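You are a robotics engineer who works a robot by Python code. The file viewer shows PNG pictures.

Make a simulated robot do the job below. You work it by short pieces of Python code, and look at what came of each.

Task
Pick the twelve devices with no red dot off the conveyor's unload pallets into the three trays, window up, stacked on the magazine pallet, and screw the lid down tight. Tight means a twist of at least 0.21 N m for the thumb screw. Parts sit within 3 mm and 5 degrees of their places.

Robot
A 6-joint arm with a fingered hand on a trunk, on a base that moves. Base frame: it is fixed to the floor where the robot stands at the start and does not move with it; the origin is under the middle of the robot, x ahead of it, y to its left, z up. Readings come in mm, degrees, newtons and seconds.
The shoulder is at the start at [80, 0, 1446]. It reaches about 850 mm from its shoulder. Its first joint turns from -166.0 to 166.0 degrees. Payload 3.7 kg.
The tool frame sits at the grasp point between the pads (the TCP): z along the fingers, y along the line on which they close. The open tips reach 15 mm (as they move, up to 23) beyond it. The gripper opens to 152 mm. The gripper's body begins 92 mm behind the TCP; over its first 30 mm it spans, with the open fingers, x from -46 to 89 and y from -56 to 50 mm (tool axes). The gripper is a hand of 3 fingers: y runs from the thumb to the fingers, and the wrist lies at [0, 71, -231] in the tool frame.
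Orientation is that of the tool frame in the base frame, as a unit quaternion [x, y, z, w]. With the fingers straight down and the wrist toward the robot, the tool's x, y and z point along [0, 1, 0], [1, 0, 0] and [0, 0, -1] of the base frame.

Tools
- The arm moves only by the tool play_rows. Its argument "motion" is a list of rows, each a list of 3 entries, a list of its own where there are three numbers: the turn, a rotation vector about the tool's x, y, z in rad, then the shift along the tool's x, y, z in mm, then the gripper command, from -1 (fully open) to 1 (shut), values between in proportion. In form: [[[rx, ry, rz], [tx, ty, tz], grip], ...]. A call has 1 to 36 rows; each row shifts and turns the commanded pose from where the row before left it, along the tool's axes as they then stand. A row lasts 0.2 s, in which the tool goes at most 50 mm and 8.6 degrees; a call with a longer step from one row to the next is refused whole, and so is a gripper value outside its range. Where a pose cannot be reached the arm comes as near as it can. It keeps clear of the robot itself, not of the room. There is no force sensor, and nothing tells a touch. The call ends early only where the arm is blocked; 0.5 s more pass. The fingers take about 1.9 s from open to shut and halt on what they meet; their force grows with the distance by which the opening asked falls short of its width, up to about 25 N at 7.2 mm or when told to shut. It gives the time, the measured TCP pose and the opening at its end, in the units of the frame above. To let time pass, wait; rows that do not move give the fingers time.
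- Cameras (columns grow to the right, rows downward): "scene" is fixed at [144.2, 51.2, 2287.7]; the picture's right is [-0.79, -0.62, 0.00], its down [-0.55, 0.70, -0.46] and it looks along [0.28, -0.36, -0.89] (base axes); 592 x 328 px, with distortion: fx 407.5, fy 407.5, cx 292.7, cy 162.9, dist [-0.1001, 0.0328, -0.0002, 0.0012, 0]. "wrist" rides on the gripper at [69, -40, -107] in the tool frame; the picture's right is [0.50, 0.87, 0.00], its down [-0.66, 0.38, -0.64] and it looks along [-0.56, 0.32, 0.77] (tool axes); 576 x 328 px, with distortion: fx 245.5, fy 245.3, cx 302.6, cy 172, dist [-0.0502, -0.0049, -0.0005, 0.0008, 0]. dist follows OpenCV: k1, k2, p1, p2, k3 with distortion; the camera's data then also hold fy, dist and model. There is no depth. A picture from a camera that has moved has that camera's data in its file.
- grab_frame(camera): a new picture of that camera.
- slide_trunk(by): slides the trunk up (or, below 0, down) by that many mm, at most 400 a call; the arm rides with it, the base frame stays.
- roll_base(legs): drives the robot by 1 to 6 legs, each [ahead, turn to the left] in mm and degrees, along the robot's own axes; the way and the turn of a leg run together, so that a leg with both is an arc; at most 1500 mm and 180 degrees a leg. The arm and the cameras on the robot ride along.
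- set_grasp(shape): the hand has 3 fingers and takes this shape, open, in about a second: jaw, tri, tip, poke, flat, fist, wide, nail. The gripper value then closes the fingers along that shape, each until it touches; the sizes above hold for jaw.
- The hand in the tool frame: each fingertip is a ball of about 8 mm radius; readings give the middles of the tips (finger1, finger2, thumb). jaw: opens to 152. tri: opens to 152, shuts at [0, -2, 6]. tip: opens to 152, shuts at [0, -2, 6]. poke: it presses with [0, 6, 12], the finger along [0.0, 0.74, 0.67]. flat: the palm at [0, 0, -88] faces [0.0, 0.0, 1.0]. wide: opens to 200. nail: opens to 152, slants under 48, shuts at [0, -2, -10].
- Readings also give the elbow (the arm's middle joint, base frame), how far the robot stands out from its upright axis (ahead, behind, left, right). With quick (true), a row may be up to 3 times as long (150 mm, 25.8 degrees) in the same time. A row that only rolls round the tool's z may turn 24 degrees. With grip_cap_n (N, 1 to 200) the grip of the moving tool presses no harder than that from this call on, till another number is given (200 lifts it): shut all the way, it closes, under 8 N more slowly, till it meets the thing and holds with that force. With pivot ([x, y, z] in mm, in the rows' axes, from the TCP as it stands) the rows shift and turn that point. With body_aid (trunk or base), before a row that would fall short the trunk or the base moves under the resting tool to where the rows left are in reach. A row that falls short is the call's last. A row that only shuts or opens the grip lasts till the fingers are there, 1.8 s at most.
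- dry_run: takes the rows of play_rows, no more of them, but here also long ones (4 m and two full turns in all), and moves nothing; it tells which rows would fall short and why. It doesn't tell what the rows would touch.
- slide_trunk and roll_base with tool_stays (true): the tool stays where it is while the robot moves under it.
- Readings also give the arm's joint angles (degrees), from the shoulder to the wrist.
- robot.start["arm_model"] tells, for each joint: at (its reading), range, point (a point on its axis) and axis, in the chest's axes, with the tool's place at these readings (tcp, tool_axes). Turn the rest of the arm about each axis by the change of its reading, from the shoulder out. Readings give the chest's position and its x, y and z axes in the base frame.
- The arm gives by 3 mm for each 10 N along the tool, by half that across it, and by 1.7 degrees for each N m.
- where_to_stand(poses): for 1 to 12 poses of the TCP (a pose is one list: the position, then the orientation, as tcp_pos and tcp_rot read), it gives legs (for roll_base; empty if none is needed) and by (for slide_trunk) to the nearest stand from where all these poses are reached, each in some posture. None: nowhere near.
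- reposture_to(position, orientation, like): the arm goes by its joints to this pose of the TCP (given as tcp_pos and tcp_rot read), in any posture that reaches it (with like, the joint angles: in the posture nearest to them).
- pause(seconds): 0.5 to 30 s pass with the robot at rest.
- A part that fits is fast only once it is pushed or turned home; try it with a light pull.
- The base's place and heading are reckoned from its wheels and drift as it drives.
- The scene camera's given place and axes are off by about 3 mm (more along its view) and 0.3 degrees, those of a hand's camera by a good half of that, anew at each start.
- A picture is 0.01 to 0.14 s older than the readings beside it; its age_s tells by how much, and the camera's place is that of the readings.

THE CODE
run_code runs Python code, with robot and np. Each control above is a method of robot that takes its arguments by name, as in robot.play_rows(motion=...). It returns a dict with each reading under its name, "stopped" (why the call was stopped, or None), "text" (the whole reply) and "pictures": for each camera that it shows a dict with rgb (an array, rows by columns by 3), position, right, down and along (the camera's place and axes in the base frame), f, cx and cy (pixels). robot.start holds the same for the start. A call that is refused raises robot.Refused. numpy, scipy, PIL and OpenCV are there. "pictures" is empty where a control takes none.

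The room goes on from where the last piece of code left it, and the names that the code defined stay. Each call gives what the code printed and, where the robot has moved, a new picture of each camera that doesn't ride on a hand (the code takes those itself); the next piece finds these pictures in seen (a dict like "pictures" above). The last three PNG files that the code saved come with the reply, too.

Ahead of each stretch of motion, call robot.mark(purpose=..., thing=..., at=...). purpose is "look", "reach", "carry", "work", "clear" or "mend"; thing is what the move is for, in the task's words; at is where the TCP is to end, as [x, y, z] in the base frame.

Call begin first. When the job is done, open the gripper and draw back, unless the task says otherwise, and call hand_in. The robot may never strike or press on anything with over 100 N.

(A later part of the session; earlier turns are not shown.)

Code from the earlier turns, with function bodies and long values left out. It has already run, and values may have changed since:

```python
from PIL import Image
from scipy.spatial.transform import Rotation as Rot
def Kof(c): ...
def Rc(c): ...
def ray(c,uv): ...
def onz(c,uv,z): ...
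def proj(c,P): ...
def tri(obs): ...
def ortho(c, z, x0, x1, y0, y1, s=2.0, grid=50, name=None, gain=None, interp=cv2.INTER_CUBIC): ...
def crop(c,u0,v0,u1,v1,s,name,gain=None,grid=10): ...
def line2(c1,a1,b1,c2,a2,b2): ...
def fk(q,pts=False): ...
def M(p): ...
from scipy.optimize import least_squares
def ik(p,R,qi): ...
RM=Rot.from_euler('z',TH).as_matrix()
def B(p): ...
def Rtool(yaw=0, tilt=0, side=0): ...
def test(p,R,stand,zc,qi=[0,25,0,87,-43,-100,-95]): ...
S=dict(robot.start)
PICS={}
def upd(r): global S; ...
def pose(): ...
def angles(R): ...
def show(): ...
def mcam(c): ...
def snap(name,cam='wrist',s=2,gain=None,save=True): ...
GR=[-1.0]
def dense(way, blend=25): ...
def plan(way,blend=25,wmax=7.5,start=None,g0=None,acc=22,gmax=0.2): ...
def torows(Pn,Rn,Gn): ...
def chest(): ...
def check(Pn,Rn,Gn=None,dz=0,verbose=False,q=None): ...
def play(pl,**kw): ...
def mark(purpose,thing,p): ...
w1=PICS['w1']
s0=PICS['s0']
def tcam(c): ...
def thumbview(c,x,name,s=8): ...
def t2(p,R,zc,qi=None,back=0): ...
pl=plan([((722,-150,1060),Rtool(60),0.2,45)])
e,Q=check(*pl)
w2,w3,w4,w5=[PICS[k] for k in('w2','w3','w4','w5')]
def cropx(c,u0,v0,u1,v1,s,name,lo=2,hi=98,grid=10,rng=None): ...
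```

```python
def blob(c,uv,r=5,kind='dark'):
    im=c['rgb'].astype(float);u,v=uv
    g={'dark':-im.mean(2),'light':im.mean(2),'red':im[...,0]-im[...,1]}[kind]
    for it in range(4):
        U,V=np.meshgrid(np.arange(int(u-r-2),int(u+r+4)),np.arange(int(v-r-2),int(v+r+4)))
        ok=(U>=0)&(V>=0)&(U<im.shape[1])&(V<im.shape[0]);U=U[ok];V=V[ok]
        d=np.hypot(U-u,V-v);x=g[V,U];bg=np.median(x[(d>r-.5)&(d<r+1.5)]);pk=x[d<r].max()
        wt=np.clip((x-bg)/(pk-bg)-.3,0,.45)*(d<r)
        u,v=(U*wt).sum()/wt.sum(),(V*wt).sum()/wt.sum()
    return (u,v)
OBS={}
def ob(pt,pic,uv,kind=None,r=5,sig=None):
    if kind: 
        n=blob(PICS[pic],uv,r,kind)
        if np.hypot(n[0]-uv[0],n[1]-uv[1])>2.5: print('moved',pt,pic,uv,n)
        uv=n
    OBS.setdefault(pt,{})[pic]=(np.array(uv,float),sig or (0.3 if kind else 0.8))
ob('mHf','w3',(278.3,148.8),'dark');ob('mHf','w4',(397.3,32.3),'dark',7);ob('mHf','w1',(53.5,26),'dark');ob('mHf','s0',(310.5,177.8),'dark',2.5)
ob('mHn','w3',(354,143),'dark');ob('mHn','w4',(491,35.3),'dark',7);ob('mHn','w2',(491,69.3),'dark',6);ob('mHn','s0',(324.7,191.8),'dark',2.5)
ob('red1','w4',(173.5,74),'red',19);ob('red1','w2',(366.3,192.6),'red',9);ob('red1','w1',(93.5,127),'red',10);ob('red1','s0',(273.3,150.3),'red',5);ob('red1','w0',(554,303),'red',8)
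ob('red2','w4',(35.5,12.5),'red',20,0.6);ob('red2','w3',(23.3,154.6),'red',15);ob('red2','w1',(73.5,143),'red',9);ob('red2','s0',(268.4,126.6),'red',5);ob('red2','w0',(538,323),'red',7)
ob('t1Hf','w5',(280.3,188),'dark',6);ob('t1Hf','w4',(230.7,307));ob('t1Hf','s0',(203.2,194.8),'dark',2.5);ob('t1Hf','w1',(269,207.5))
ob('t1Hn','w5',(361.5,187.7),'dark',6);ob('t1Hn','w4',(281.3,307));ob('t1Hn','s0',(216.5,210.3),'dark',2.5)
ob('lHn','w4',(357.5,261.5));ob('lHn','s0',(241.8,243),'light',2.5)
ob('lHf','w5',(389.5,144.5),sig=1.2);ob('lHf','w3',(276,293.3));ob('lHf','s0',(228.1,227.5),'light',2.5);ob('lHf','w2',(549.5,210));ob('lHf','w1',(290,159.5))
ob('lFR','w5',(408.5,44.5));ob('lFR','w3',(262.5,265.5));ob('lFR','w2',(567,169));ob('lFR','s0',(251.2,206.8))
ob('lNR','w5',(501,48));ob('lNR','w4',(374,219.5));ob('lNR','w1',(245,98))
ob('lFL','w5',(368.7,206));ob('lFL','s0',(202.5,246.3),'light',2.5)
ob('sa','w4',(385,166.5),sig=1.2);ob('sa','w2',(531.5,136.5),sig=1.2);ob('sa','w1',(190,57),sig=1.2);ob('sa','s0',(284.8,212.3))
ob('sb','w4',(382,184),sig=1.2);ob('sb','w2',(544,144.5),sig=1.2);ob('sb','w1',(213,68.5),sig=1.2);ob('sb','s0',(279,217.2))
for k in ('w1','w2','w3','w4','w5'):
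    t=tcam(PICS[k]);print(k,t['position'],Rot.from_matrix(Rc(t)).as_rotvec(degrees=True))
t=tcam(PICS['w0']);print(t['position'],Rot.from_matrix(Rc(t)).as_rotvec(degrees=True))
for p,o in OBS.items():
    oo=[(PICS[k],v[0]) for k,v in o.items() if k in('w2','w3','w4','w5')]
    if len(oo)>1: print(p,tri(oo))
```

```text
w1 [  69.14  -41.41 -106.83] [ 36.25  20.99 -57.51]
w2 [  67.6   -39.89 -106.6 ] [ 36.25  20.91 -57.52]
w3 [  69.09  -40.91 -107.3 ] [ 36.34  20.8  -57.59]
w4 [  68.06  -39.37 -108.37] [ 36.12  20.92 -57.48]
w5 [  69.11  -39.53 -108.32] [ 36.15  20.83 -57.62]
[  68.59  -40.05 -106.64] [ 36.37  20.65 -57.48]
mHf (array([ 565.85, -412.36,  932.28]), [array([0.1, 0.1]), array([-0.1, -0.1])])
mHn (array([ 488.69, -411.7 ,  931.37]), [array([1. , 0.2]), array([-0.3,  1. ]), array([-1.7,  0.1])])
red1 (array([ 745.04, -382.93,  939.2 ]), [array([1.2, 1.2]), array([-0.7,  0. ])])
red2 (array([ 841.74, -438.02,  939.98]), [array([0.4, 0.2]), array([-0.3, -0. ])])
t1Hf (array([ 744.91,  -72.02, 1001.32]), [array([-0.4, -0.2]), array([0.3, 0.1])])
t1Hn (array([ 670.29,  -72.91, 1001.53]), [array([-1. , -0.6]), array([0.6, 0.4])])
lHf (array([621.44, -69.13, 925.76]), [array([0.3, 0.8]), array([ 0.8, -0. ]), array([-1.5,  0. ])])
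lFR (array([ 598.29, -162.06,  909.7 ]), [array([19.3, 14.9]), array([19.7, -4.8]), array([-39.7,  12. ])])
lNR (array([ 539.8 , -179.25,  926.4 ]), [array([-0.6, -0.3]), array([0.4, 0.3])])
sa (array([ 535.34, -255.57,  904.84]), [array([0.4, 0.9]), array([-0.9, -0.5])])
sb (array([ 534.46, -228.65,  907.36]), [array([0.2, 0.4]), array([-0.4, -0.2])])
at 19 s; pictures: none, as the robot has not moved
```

```python
OBS['lNR']['w2']=OBS['lFR'].pop('w2')
PICS['w0']['S']={k:v for k,v in robot.start.items() if k not in('pictures','text')}
def spose(s): return M(s['tcp_pos']),RM.T@Rot.from_quat(s['tcp_rot']).as_matrix()
def nominal():
    ts=[tcam(c) for k,c in PICS.items() if k[0]=='w']
    return np.mean([t['position'] for t in ts],0),Rot.from_matrix([Rc(t).T for t in ts]).mean().as_matrix()
MNT=dict(x=np.zeros(6));DP={}
NOM=nominal()
def toolpose(c):
    # mean of the TCP reading and the pose implied by the camera's reading
    p,R=spose(c['S']);R2=Rc(c).T@NOM[1].T;Rm=Rot.from_matrix([R,R2]).mean().as_matrix()
    p2=c['position']-Rm@NOM[0]
    return (p+p2)/2,Rm
def mk(c,pos,Rw):
    d=dict(c);d['position']=pos;d['right'],d['down'],d['along']=Rw.T;return d
def camof(k,mnt=None,dp=None,odo=None,scn=None,tp=None):
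    c=PICS[k];mnt=MNT['x'] if mnt is None else mnt;odo=MNT.get('odo',np.zeros(3)) if odo is None else odo;scn=MNT.get('scn',np.zeros(6)) if scn is None else scn
    if k[0]=='s':
        pos=c['position']+scn[:3];Rw=Rot.from_rotvec(scn[3:],degrees=True).as_matrix()@Rc(c).T
    else:
        p,R=tp if tp else toolpose(c);dp=DP.get(k,np.zeros(6)) if dp is None else dp
        p=p+dp[:3];R=Rot.from_rotvec(dp[3:],degrees=True).as_matrix()@R
        pos=p+R@(NOM[0]+mnt[:3]);Rw=R@Rot.from_rotvec(mnt[3:],degrees=True).as_matrix()@NOM[1]
    if k[0]=='s' or k in('w0','w1'):
        Z=Rot.from_euler('z',odo[2],degrees=True).as_matrix();o=np.array([600,-300,0]);pos=Z@(pos-o)+o+[odo[0],odo[1],0];Rw=Z@Rw
    return mk(c,pos,Rw)
PTS={}
def ba(verbose=True):
    names=[p for p in OBS if len(OBS[p])>1];pics=sorted({k for p in names for k in OBS[p]});ws=[k for k in pics if k[0]=='w']
    TP={k:toolpose(PICS[k]) for k in ws}
    X0=[PTS[p] if p in PTS else tri([(camof(k),v[0]) for k,v in OBS[p].items()])[0] for p in names]
    x0=np.r_[MNT['x'],MNT.get('odo',np.zeros(3)),MNT.get('scn',np.zeros(6)),np.ravel([DP.get(k,np.zeros(6)) for k in ws]),np.ravel(X0)]
    pr=np.r_[[1.7]*3,[.17]*3,20,20,2,4,4,6,[.3]*3,([.45]*3+[.08]*3)*len(ws)]
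    by={k:[(i,OBS[p][k]) for i,p in enumerate(names) if k in OBS[p]] for k in pics}
    def f(x,det=False):
        X=x[len(pr):].reshape(-1,3);out=[x[:len(pr)]/pr];D={}
        for k in pics:
            j=15+6*ws.index(k) if k in ws else 0
            c=camof(k,x[:6],x[j:j+6],x[6:9],x[9:15],TP.get(k))
            e=proj(c,X[[i for i,_ in by[k]]])-np.array([o[0] for _,o in by[k]])
            out.append((e/np.array([o[1] for _,o in by[k]])[:,None]).ravel())
            for (i,_),ee in zip(by[k],e): D.setdefault(names[i],{})[k]=ee.round(1).tolist()
        return D if det else np.concatenate(out)
    s=least_squares(f,x0,loss='soft_l1',f_scale=2.5,x_scale='jac');x=s.x
    MNT['x']=x[:6];MNT['odo']=x[6:9];MNT['scn']=x[9:15]
    for i,k in enumerate(ws): DP[k]=x[15+6*i:21+6*i]
    C=np.sqrt(np.diag(np.linalg.pinv(s.jac.T@s.jac)));D=f(x,True)
    print('mount',MNT['x'],'+-',C[:6],'\nodo',MNT['odo'],'scene',MNT['scn'],'cost',s.cost)
    for i,p in enumerate(names):
        PTS[p]=x[len(pr)+3*i:len(pr)+3*i+3]
        if verbose is True or (verbose and p in verbose): print(p,PTS[p],'+-',C[len(pr)+3*i:len(pr)+3*i+3].round(1),D[p])
ba()
```

```text
mount [-1.61  1.6   1.35 -0.04 -0.09 -0.02] +- [0.87 0.95 1.64 0.07 0.12 0.11] 
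odo [-1.51 10.06  0.65] scene [ 0.86 -1.2   2.71 -0.28 -0.13 -0.09] cost 78.51527632490681
mHf [ 565.36 -410.23  932.11] +- [0.9 0.7 1.8] {'s0': [-0.0, -0.0], 'w1': [-0.1, -0.1], 'w3': [-0.1, -0.0], 'w4': [-0.0, 0.1]}
mHn [ 489.49 -410.52  932.03] +- [0.8 0.7 1.7] {'s0': [0.1, -0.1], 'w2': [-0.1, 0.0], 'w3': [0.1, 0.0], 'w4': [-0.0, 0.1]}
red1 [ 742.46 -383.06  941.57] +- [1.2 0.9 1.9] {'s0': [0.1, -0.1], 'w0': [0.0, -0.0], 'w1': [0.1, -0.1], 'w2': [0.1, 0.1], 'w4': [-0.0, -0.0]}
red2 [ 836.46 -436.42  942.05] +- [1.6 1.1 2. ] {'s0': [0.1, 0.1], 'w0': [0.1, -0.0], 'w1': [0.1, 0.1], 'w3': [-0.0, 0.1], 'w4': [0.0, -0.5]}
t1Hf [744.87 -65.36 996.17] +- [1.2 1.6 2.3] {'s0': [-0.3, 0.5], 'w1': [-12.8, 11.5], 'w4': [0.8, -1.3], 'w5': [-0.0, -0.0]}
t1Hn [668.54 -67.27 998.08] +- [1.1 1.4 2.1] {'s0': [0.2, -0.1], 'w4': [1.3, -0.1], 'w5': [-0.1, 0.1]}
lHn [545.2  -65.98 924.62] +- [1.5 1.5 2.5] {'s0': [-0.1, -0.1], 'w4': [0.5, -0.2]}
lHf [621.38 -67.25 924.87] +- [1.3 1.3 2.2] {'s0': [-0.0, -0.2], 'w1': [0.4, 0.4], 'w2': [-0.2, -0.4], 'w3': [0.4, -0.3], 'w5': [0.5, 0.2]}
lFR [ 627.94 -176.15  925.49] +- [1.2 1.1 2.3] {'s0': [-0.2, -0.2], 'w3': [-0.3, -0.3], 'w5': [0.2, 0.2]}
lNR [ 539.39 -176.4   925.51] +- [1.1 1.  1.9] {'w1': [0.1, -0.0], 'w2': [-0.4, -0.6], 'w4': [-0.1, 0.8], 'w5': [0.1, -0.1]}
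lFL [627.35  42.1  922.17] +- [1.5 1.7 2.7] {'s0': [-0.0, -0.0], 'w5': [0.1, -0.0]}
sa [ 536.3  -257.02  907.17] +- [1.3 1.3 2.2] {'s0': [0.1, -0.2], 'w1': [0.2, -0.4], 'w2': [-0.4, 0.1], 'w4': [0.2, 0.4]}
sb [ 535.49 -227.96  907.72] +- [1.3 1.4 2.2] {'s0': [-0.0, 0.1], 'w1': [-0.5, -0.5], 'w2': [0.4, -0.1], 'w4': [-0.8, 0.5]}
at 19 s; pictures: none, as the robot has not moved
```

```python
del OBS['t1Hf']['w1'];ba(['t1Hf','t1Hn'])
def orth(k,z,x0,x1,y0,y1,s,name,rng=None,grid=10):
    c=camof(k) if isinstance(k,str) else dict(k)
    if rng: c['rgb']=np.clip((c['rgb'].astype(float)-rng[0])/(rng[1]-rng[0])*255,0,255).astype(np.uint8)
    return ortho(c,z,x0,x1,y0,y1,s,grid,name)
orth('w5',998,640,775,-200,70,6,'a.png',(10,110))
orth('w5',979,640,775,-200,70,6,'b.png',(10,110))
orth('w4',941.5,600,900,-460,-290,5,'c.png',(0,200))
```

```text
mount [-1.63  1.95  0.97 -0.01 -0.09 -0.05] +- [0.87 0.95 1.59 0.07 0.12 0.11] 
odo [-2.1  10.08  0.75] scene [ 1.36 -2.78  0.91 -0.21 -0.19 -0.2 ] cost 9.014001613677666
t1Hf [744.21 -67.76 999.37] +- [1.2 1.5 2.2] {'s0': [0.0, -0.0], 'w4': [0.2, -0.2], 'w5': [-0.0, 0.0]}
t1Hn [668.39 -67.67 999.02] +- [1.1 1.4 2.1] {'s0': [0.2, -0.1], 'w4': [1.1, -0.0], 'w5': [-0.1, 0.0]}
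at 19 s; pictures: a.png, b.png, c.png
```

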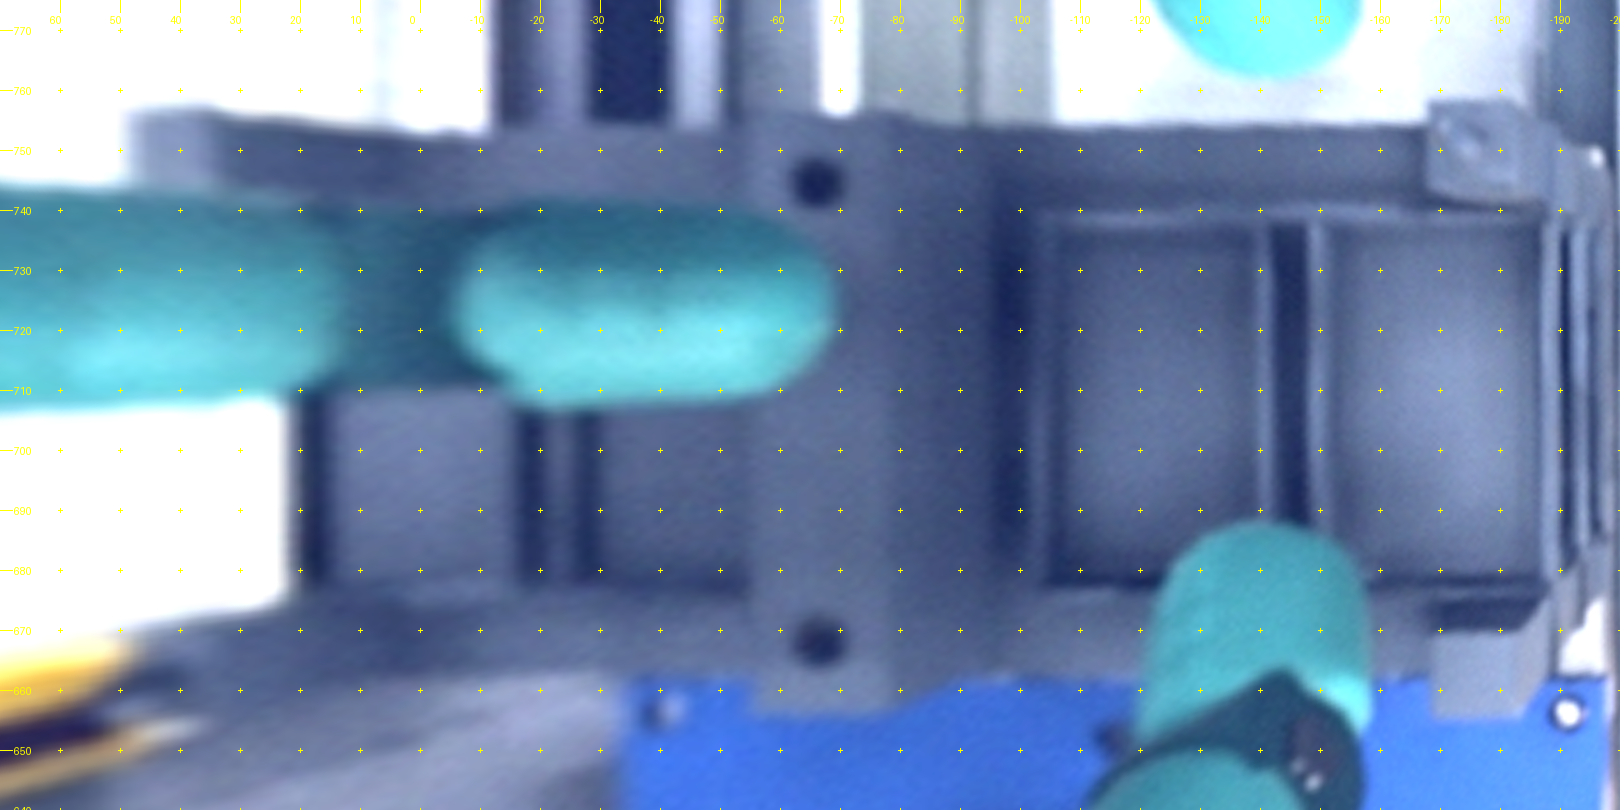

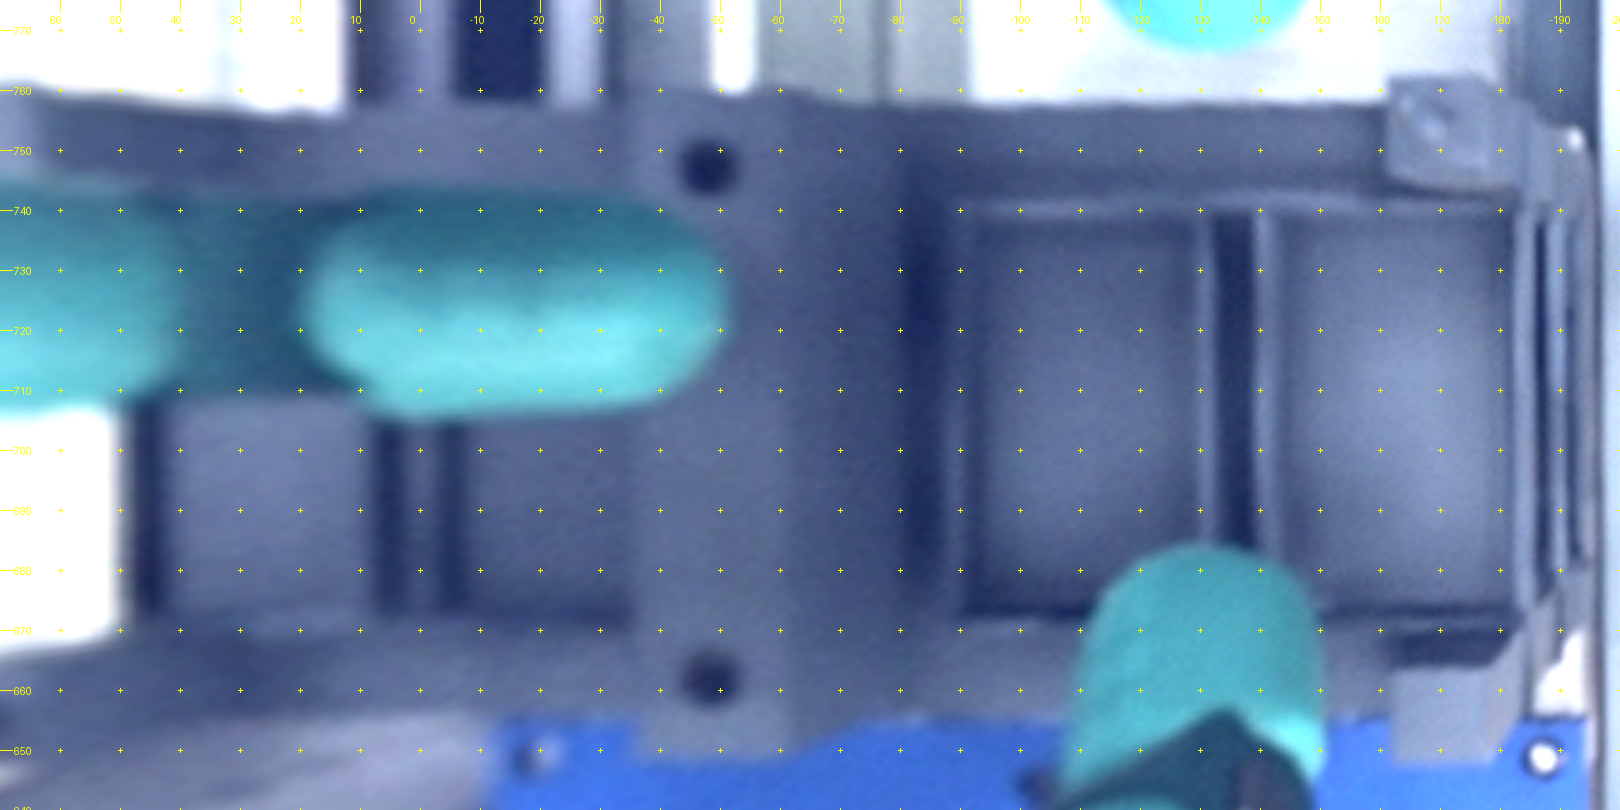

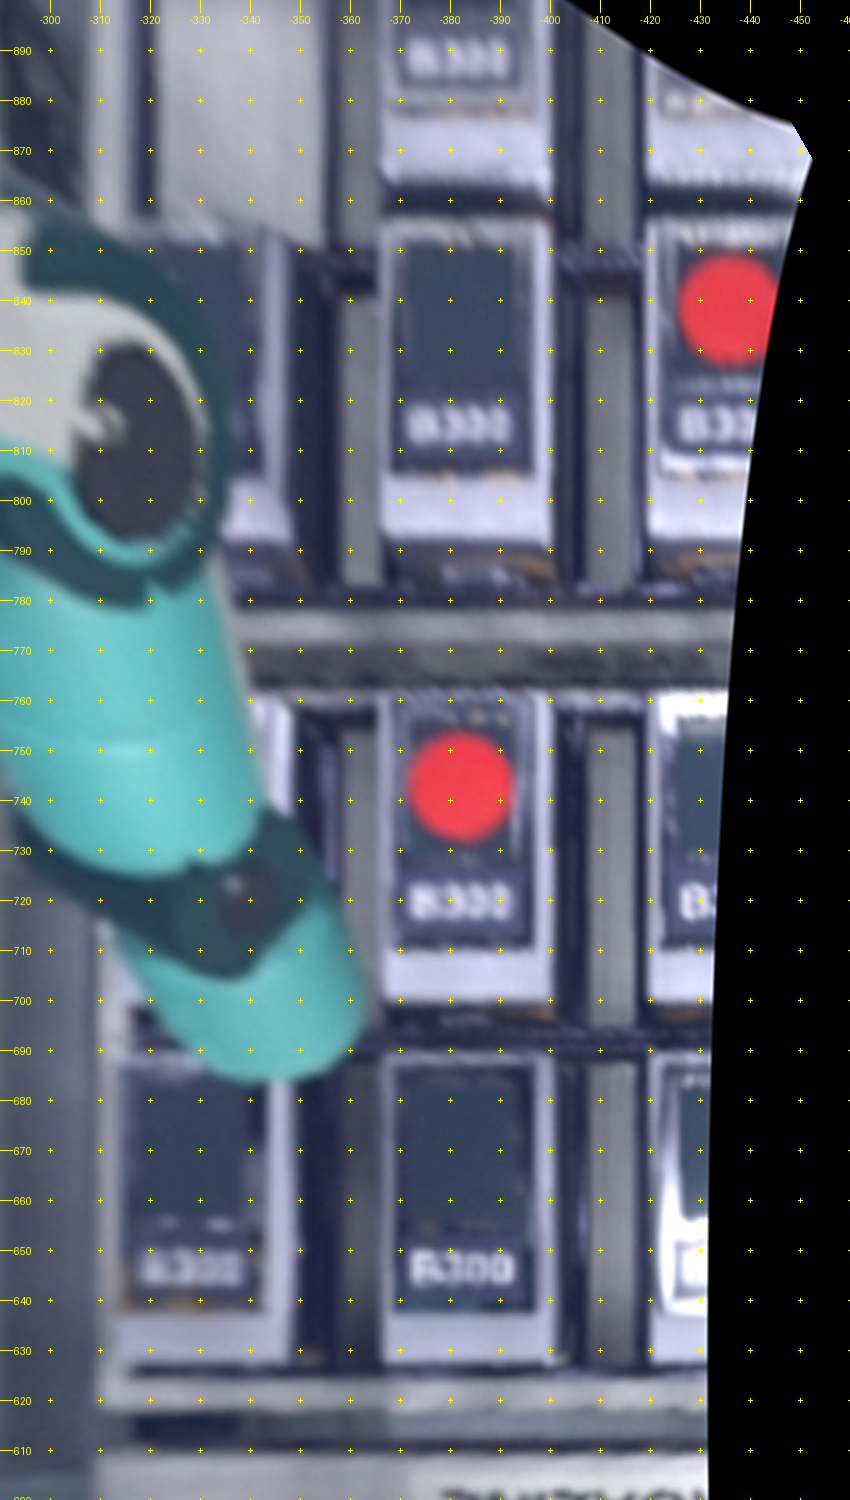

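```python
def gv(g): return 1-2*g/152.
tgt=np.array([706.4,-74.3,1062])
pl=plan([(tgt,Rtool(60),gv(53),40)]);e,Q=check(*pl);assert e<1
mark('reach','top tray',(706.4,-74.3,998))
play(pl)
upd(robot.slide_trunk(by=-30));show()
c=snap('w6',s=3,gain=0.6)
orth('w6',998.5,640,775,-200,70,6,'a.png',(10,110))
```

```text
rows 4 ik err 0.0 qmin [ -36.   42.    0.   59.  -37.  -91. -127.] qmax [ -28.   49.    0.   71.  -34.  -90. -117.] elbow zmin [ 443. -245. 1218.]
t 21.3 p [ 706.23  -73.43 1034.4 ] yaw/tilt/side [60.13  0.16 -0.03] gap 52.8 q [-36.1, 48.9, 0.0, 58.3, -36.9, -90.1, -117.1] chest [ 142.53 -380.91 1418.8 ] stop None
  tips [[30.2, 17.1, 5.8], [-29.5, 16.9, 6.0], [-0.1, -35.3, 6.5]]
at 21 s; pictures: scene, w6.png, a.png
```

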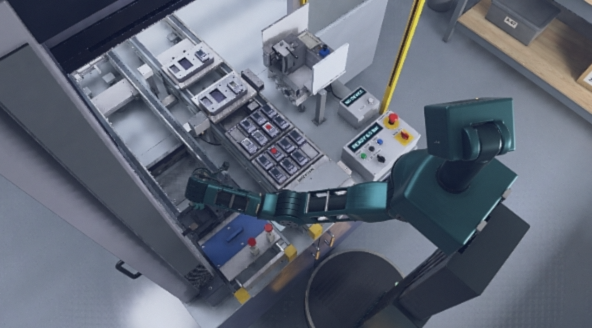

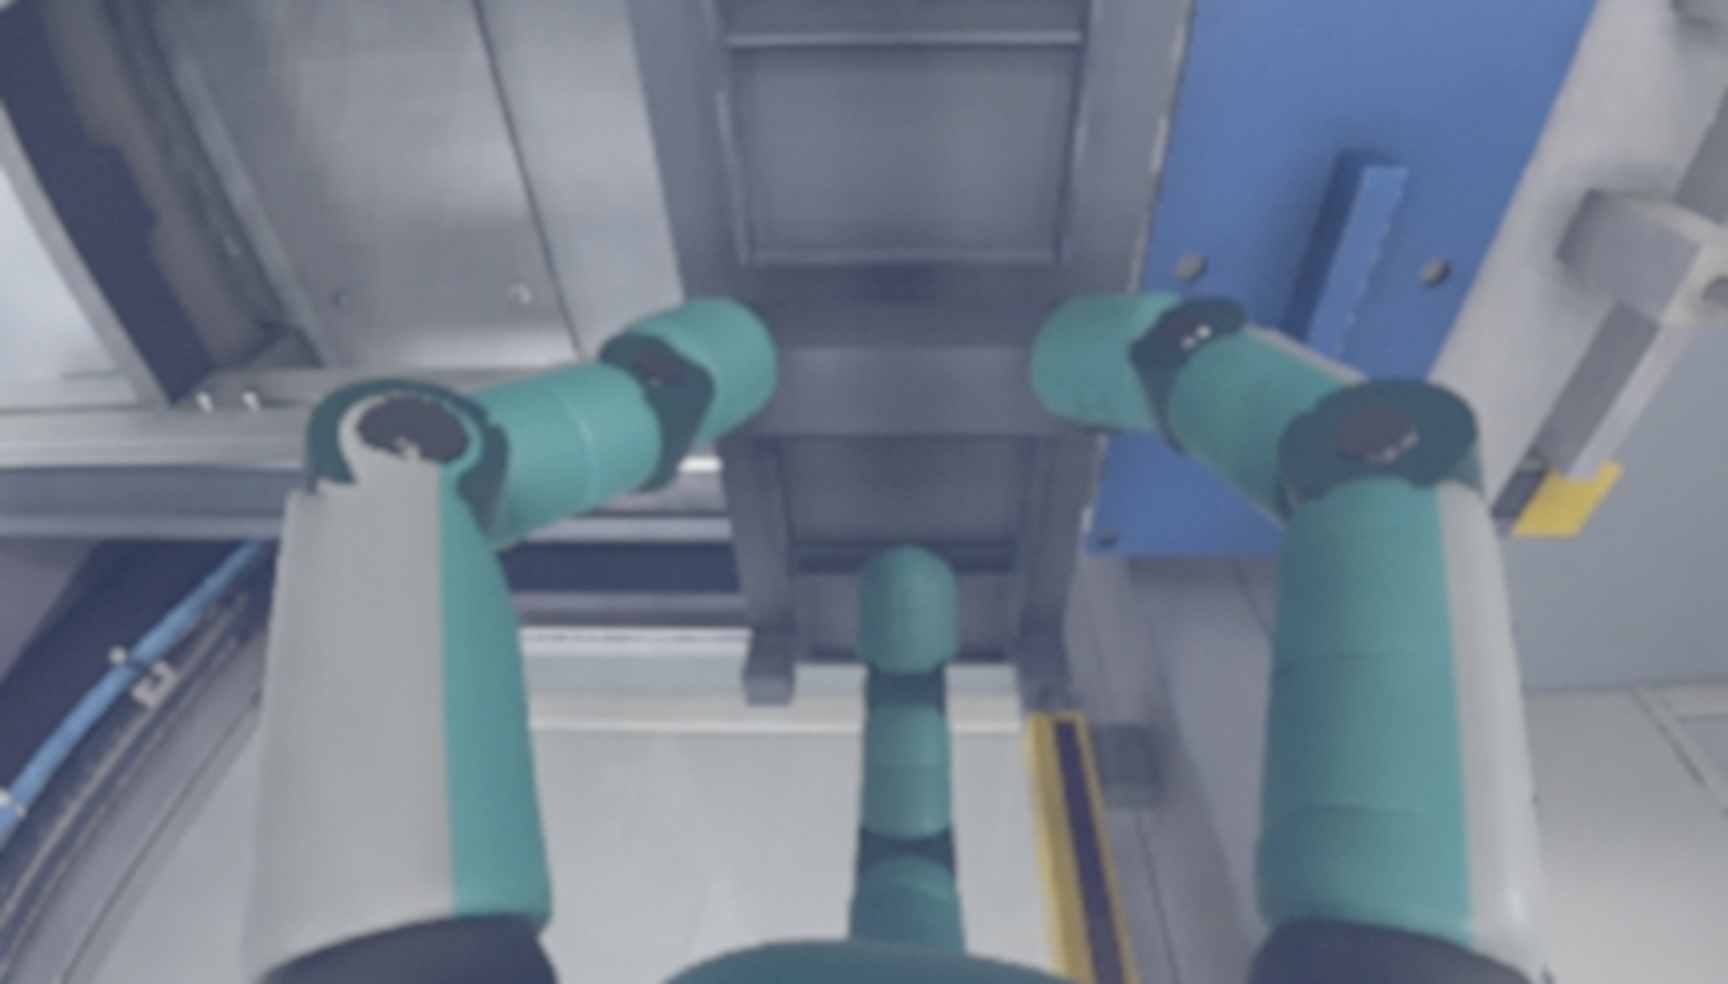

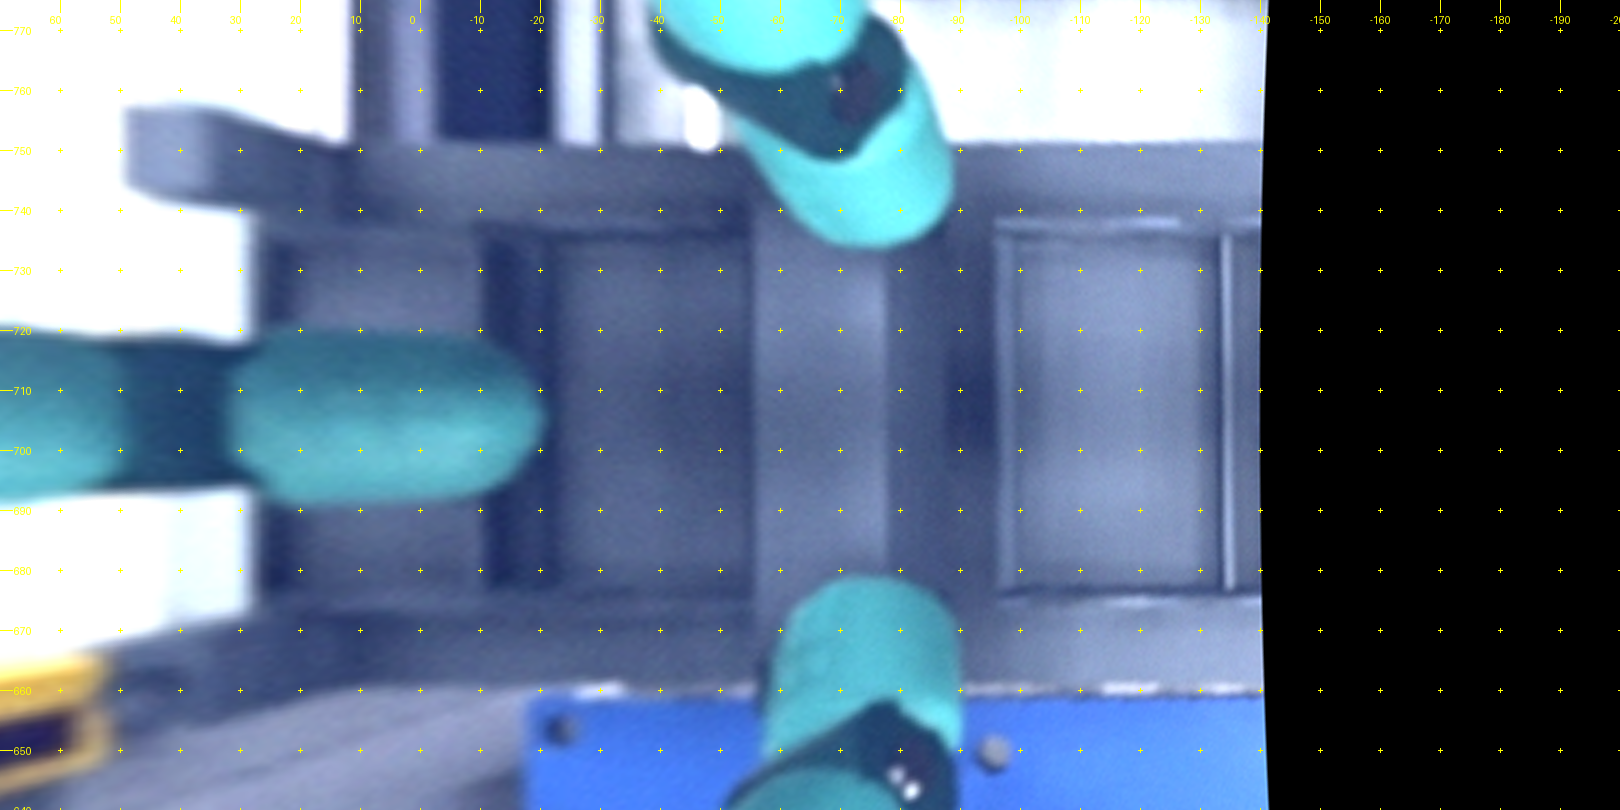

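```python
ob('lHf','w6',(396.7,89),'dark',7,0.6) if False else None
ob('lHf','w6',(396.8,89),sig=0.6);ob('lHn','w6',(478.3,90),sig=0.6);ob('lFL','w6',(369,179.5))
ba(['lHf','lHn','t1Hf','t1Hn','mHf','mHn'])
def grip(g,**kw):
    r=upd(robot.play_rows(motion=[[[0,0,0],[0,0,0],float(g)]],**kw));GR[0]=float(g);return r
def here(k):
    # best estimate of the present tool pose from reading and wrist camera pose
    return toolpose(PICS[k])
def tipsw(k=None):
    p,R=here(k) if k else pose();return np.array(S['fingertips'])@R.T+p
pl=plan([((706.5,-72.9,997.6),Rtool(60),GR[0],14)],start=here('w6'));e,Q=check(*pl);assert e<1
play(pl);show();snap('w7',s=3,gain=0.6);print(here('w7')[0],angles(here('w7')[1]));print(tipsw('w7'))
```

```text
mount [-1.58  2.01  0.94 -0.02 -0.11 -0.07] +- [0.86 0.94 1.59 0.07 0.12 0.1 ] 
odo [-2.12  9.8   0.74] scene [ 1.58 -3.4   0.09 -0.21 -0.19 -0.18] cost 11.822186846150029
mHf [ 565.04 -410.08  932.67] +- [0.9 0.7 1.7] {'s0': [-0.0, 0.1], 'w1': [-0.0, -0.1], 'w3': [-0.1, -0.0], 'w4': [0.0, 0.0]}
mHn [ 489.26 -410.44  932.62] +- [0.8 0.7 1.7] {'s0': [0.2, 0.0], 'w2': [-0.1, 0.0], 'w3': [0.1, 0.0], 'w4': [-0.0, 0.0]}
t1Hf [743.87 -68.01 999.88] +- [1.1 1.4 2.2] {'s0': [0.0, -0.0], 'w4': [0.2, -0.1], 'w5': [-0.0, 0.0]}
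t1Hn [668.18 -67.9  999.49] +- [1.1 1.3 2. ] {'s0': [0.1, -0.1], 'w4': [1.1, 0.1], 'w5': [-0.1, 0.0]}
lHn [544.7  -68.15 926.21] +- [1.3 1.  2.1] {'s0': [0.2, -0.3], 'w4': [0.7, -0.5], 'w6': [-0.2, 0.4]}
lHf [620.7  -67.48 925.7 ] +- [1.1 1.  2. ] {'s0': [-0.1, 0.0], 'w1': [-0.0, 0.8], 'w2': [-0.1, -0.2], 'w3': [0.4, -0.3], 'w5': [0.7, 0.1], 'w6': [-0.1, -0.1]}
rows 3 ik err 0.0 qmin [ -36.   48.    0.   51.  -37.  -90. -117.] qmax [ -36.   49.    0.   59.  -37.  -84. -113.] elbow zmin [ 439. -203. 1218.]
t 22.3 p [706.53 -72.17 997.7 ] yaw/tilt/side [60.13  0.16 -0.03] gap 52.8 q [-36.1, 48.4, 0.0, 51.4, -37.1, -84.3, -112.6] chest [ 142.9  -380.65 1418.8 ] stop None
  tips [[30.2, 17.1, 5.8], [-29.5, 16.9, 6.0], [-0.1, -35.3, 6.5]]
[706.64 -72.16 997.6 ] [60.18  0.14 -0.04]
[[676.8  -89.86 991.74]
 [706.66 -38.17 991.57]
 [737.33 -89.63 991.19]]
at 22 s; pictures: scene, w7.png
```

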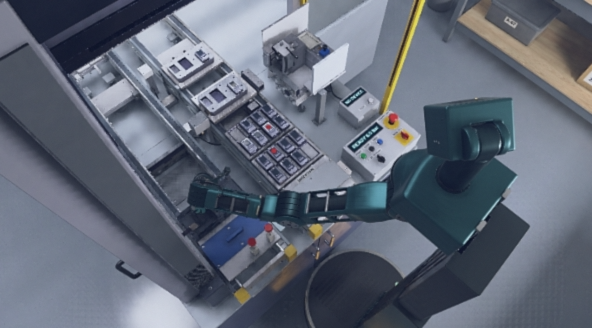

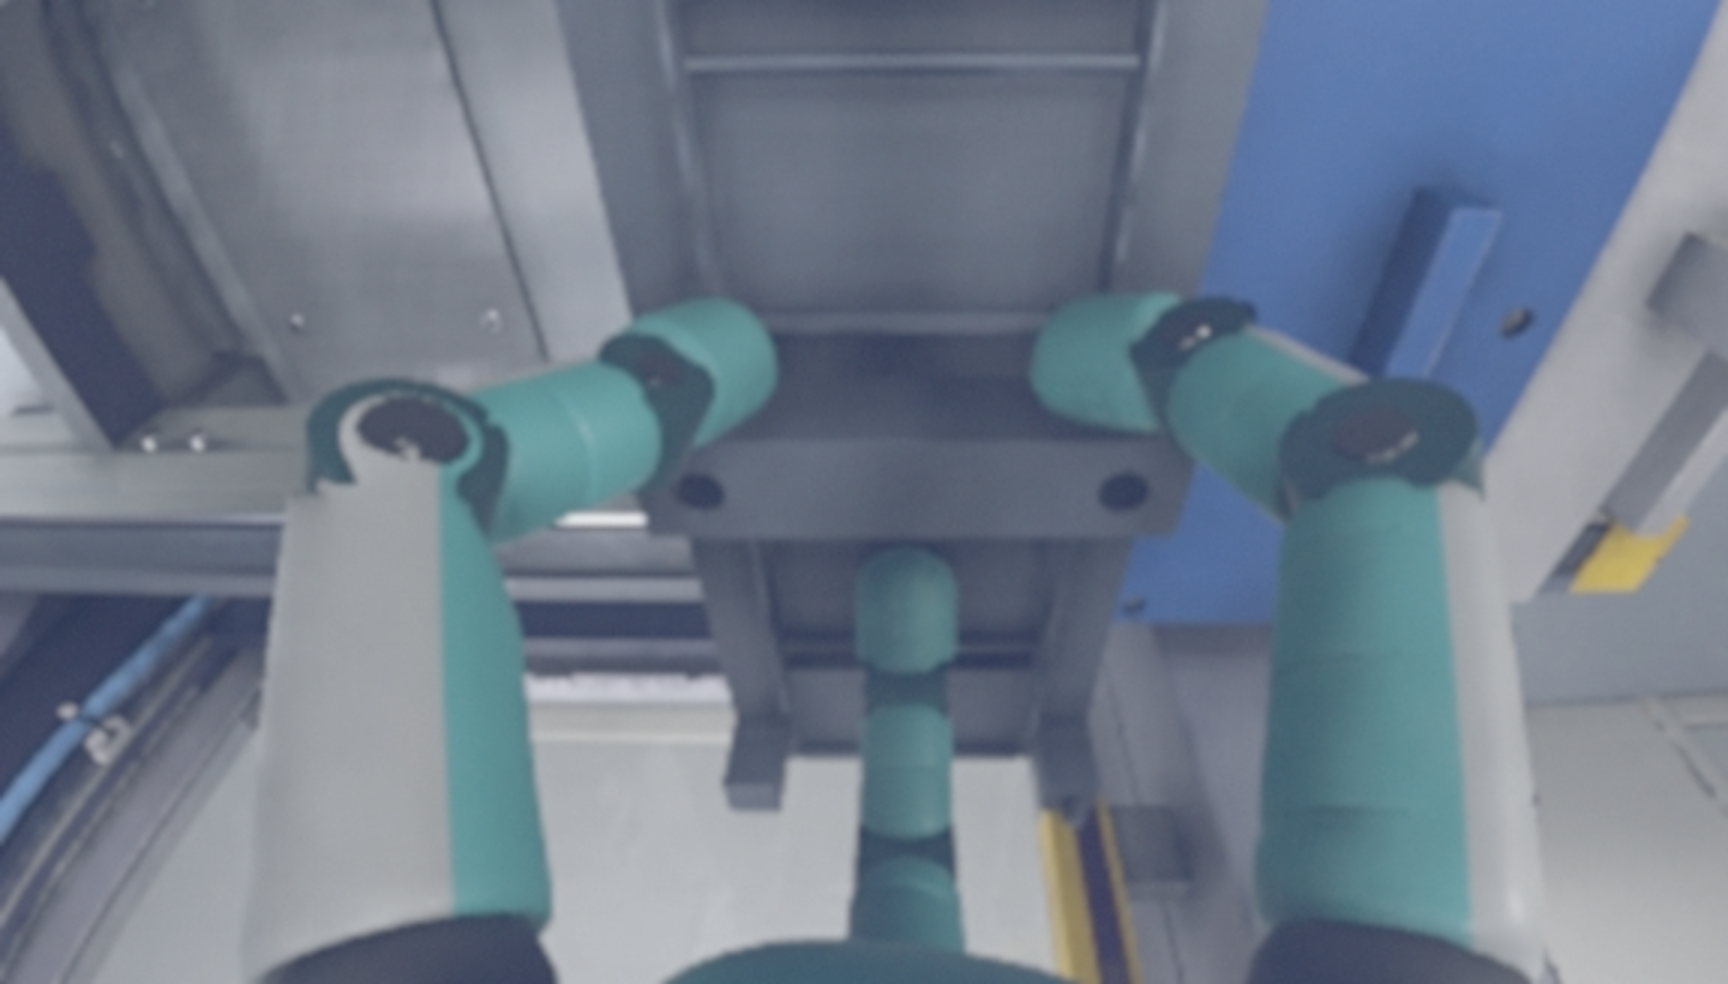

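```python
ob('t1Hf','w7',(233.3,163.5),'dark',11);ob('t1Hn','w7',(374.5,163.5),'dark',11);ob('lHn','w7',(505.5,107),sig=0.8);ob('lFL','w7',(377.7,201.5))
ba(['t1Hf','t1Hn','mHf','mHn'])
grip(gv(29));show();snap('w8',s=2,gain=0.6);print(here('w8')[0],angles(here('w8')[1]));print(tipsw('w8'))
for uv in [(233.3,163.5),(374.5,163.5)]: print(blob(PICS['w7'],uv,11),blob(PICS['w8'],uv,11))
```

```text
mount [-1.36  1.99  0.88 -0.05 -0.18 -0.07] +- [0.83 0.94 1.58 0.07 0.11 0.1 ] 
odo [-1.98  9.54  0.69] scene [ 1.77 -3.95 -1.04 -0.2  -0.19 -0.18] cost 14.052368132806903
mHf [ 564.99 -410.07  933.  ] +- [0.9 0.7 1.7] {'s0': [-0.1, 0.1], 'w1': [-0.0, -0.1], 'w3': [-0.1, -0.0], 'w4': [0.0, 0.0]}
mHn [ 489.24 -410.42  932.89] +- [0.8 0.7 1.7] {'s0': [0.2, 0.0], 'w2': [-0.1, 0.0], 'w3': [0.1, 0.0], 'w4': [-0.0, 0.0]}
t1Hf [ 743.62  -68.74 1001.21] +- [1.1 1.2 2. ] {'s0': [0.0, -0.1], 'w4': [0.1, 0.2], 'w5': [-0.2, 0.0], 'w7': [0.1, -0.0]}
t1Hn [ 667.83  -68.51 1000.64] +- [1.  1.1 1.9] {'s0': [0.2, -0.1], 'w4': [1.2, 0.3], 'w5': [0.2, 0.1], 'w7': [-0.2, -0.0]}
t 23.4 p [706.76 -72.33 996.7 ] yaw/tilt/side [60.13  0.16 -0.03] gap 35.2 q [-36.1, 48.2, 0.0, 51.6, -37.1, -84.3, -112.7] chest [ 143.51 -380.65 1417.7 ] stop None
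  tips [[17.4, 10.3, 4.3], [-21.0, 11.1, 3.7], [-0.3, -20.4, 3.8]]
[706.46 -72.62 996.92] [60.14  0.17 -0.01]
[[688.88 -82.59 992.57]
 [707.3  -48.88 993.22]
 [724.32 -82.52 993.18]]
(np.float64(232.3716325451013), np.float64(163.38542125012978)) (np.float64(241.80577256944446), np.float64(166.98480902777777))
(np.float64(374.5147329650092), np.float64(163.58153514715588)) (np.float64(371.77635427635425), np.float64(170.24622674622674))
at 23 s; pictures: scene, w8.png
```

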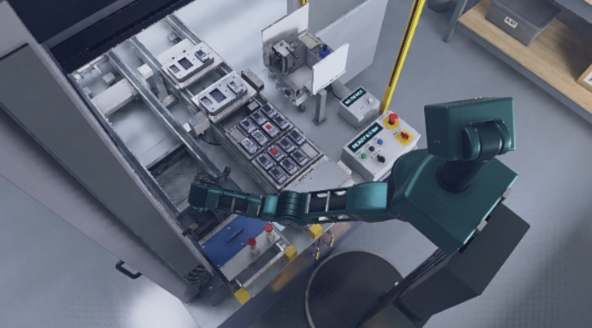

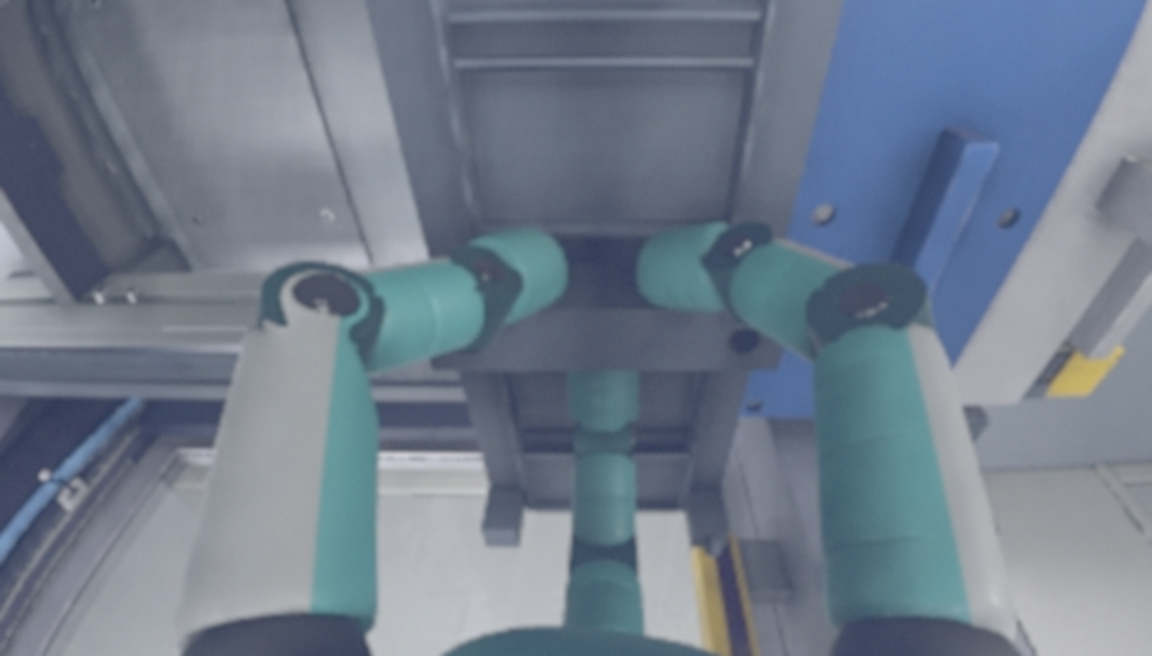

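```python
A=orth('w7',1000,640,775,-140,70,5,None,(10,110));Bm=orth('w8',1000,640,775,-140,70,5,None,(10,110))
I=Image.new('RGB',(A.width,A.height*2));I.paste(A,(0,0));I.paste(Bm,(0,A.height));I.save('a.png')
A=crop(PICS['s0'],170,165,260,245,8,None,gain=.6);snap('s3','scene',save=False);Bm=crop(PICS['s3'],170,165,260,245,8,None,gain=.6)
I=Image.new('RGB',(A.width*2,A.height));I.paste(A,(0,0));I.paste(Bm,(A.width,0));I.save('b.png')
cropx(PICS['w8'],190,0,430,290,5,'c.png',rng=(10,120))
```

```text
at 23 s; pictures: a.png, b.png, c.png
```

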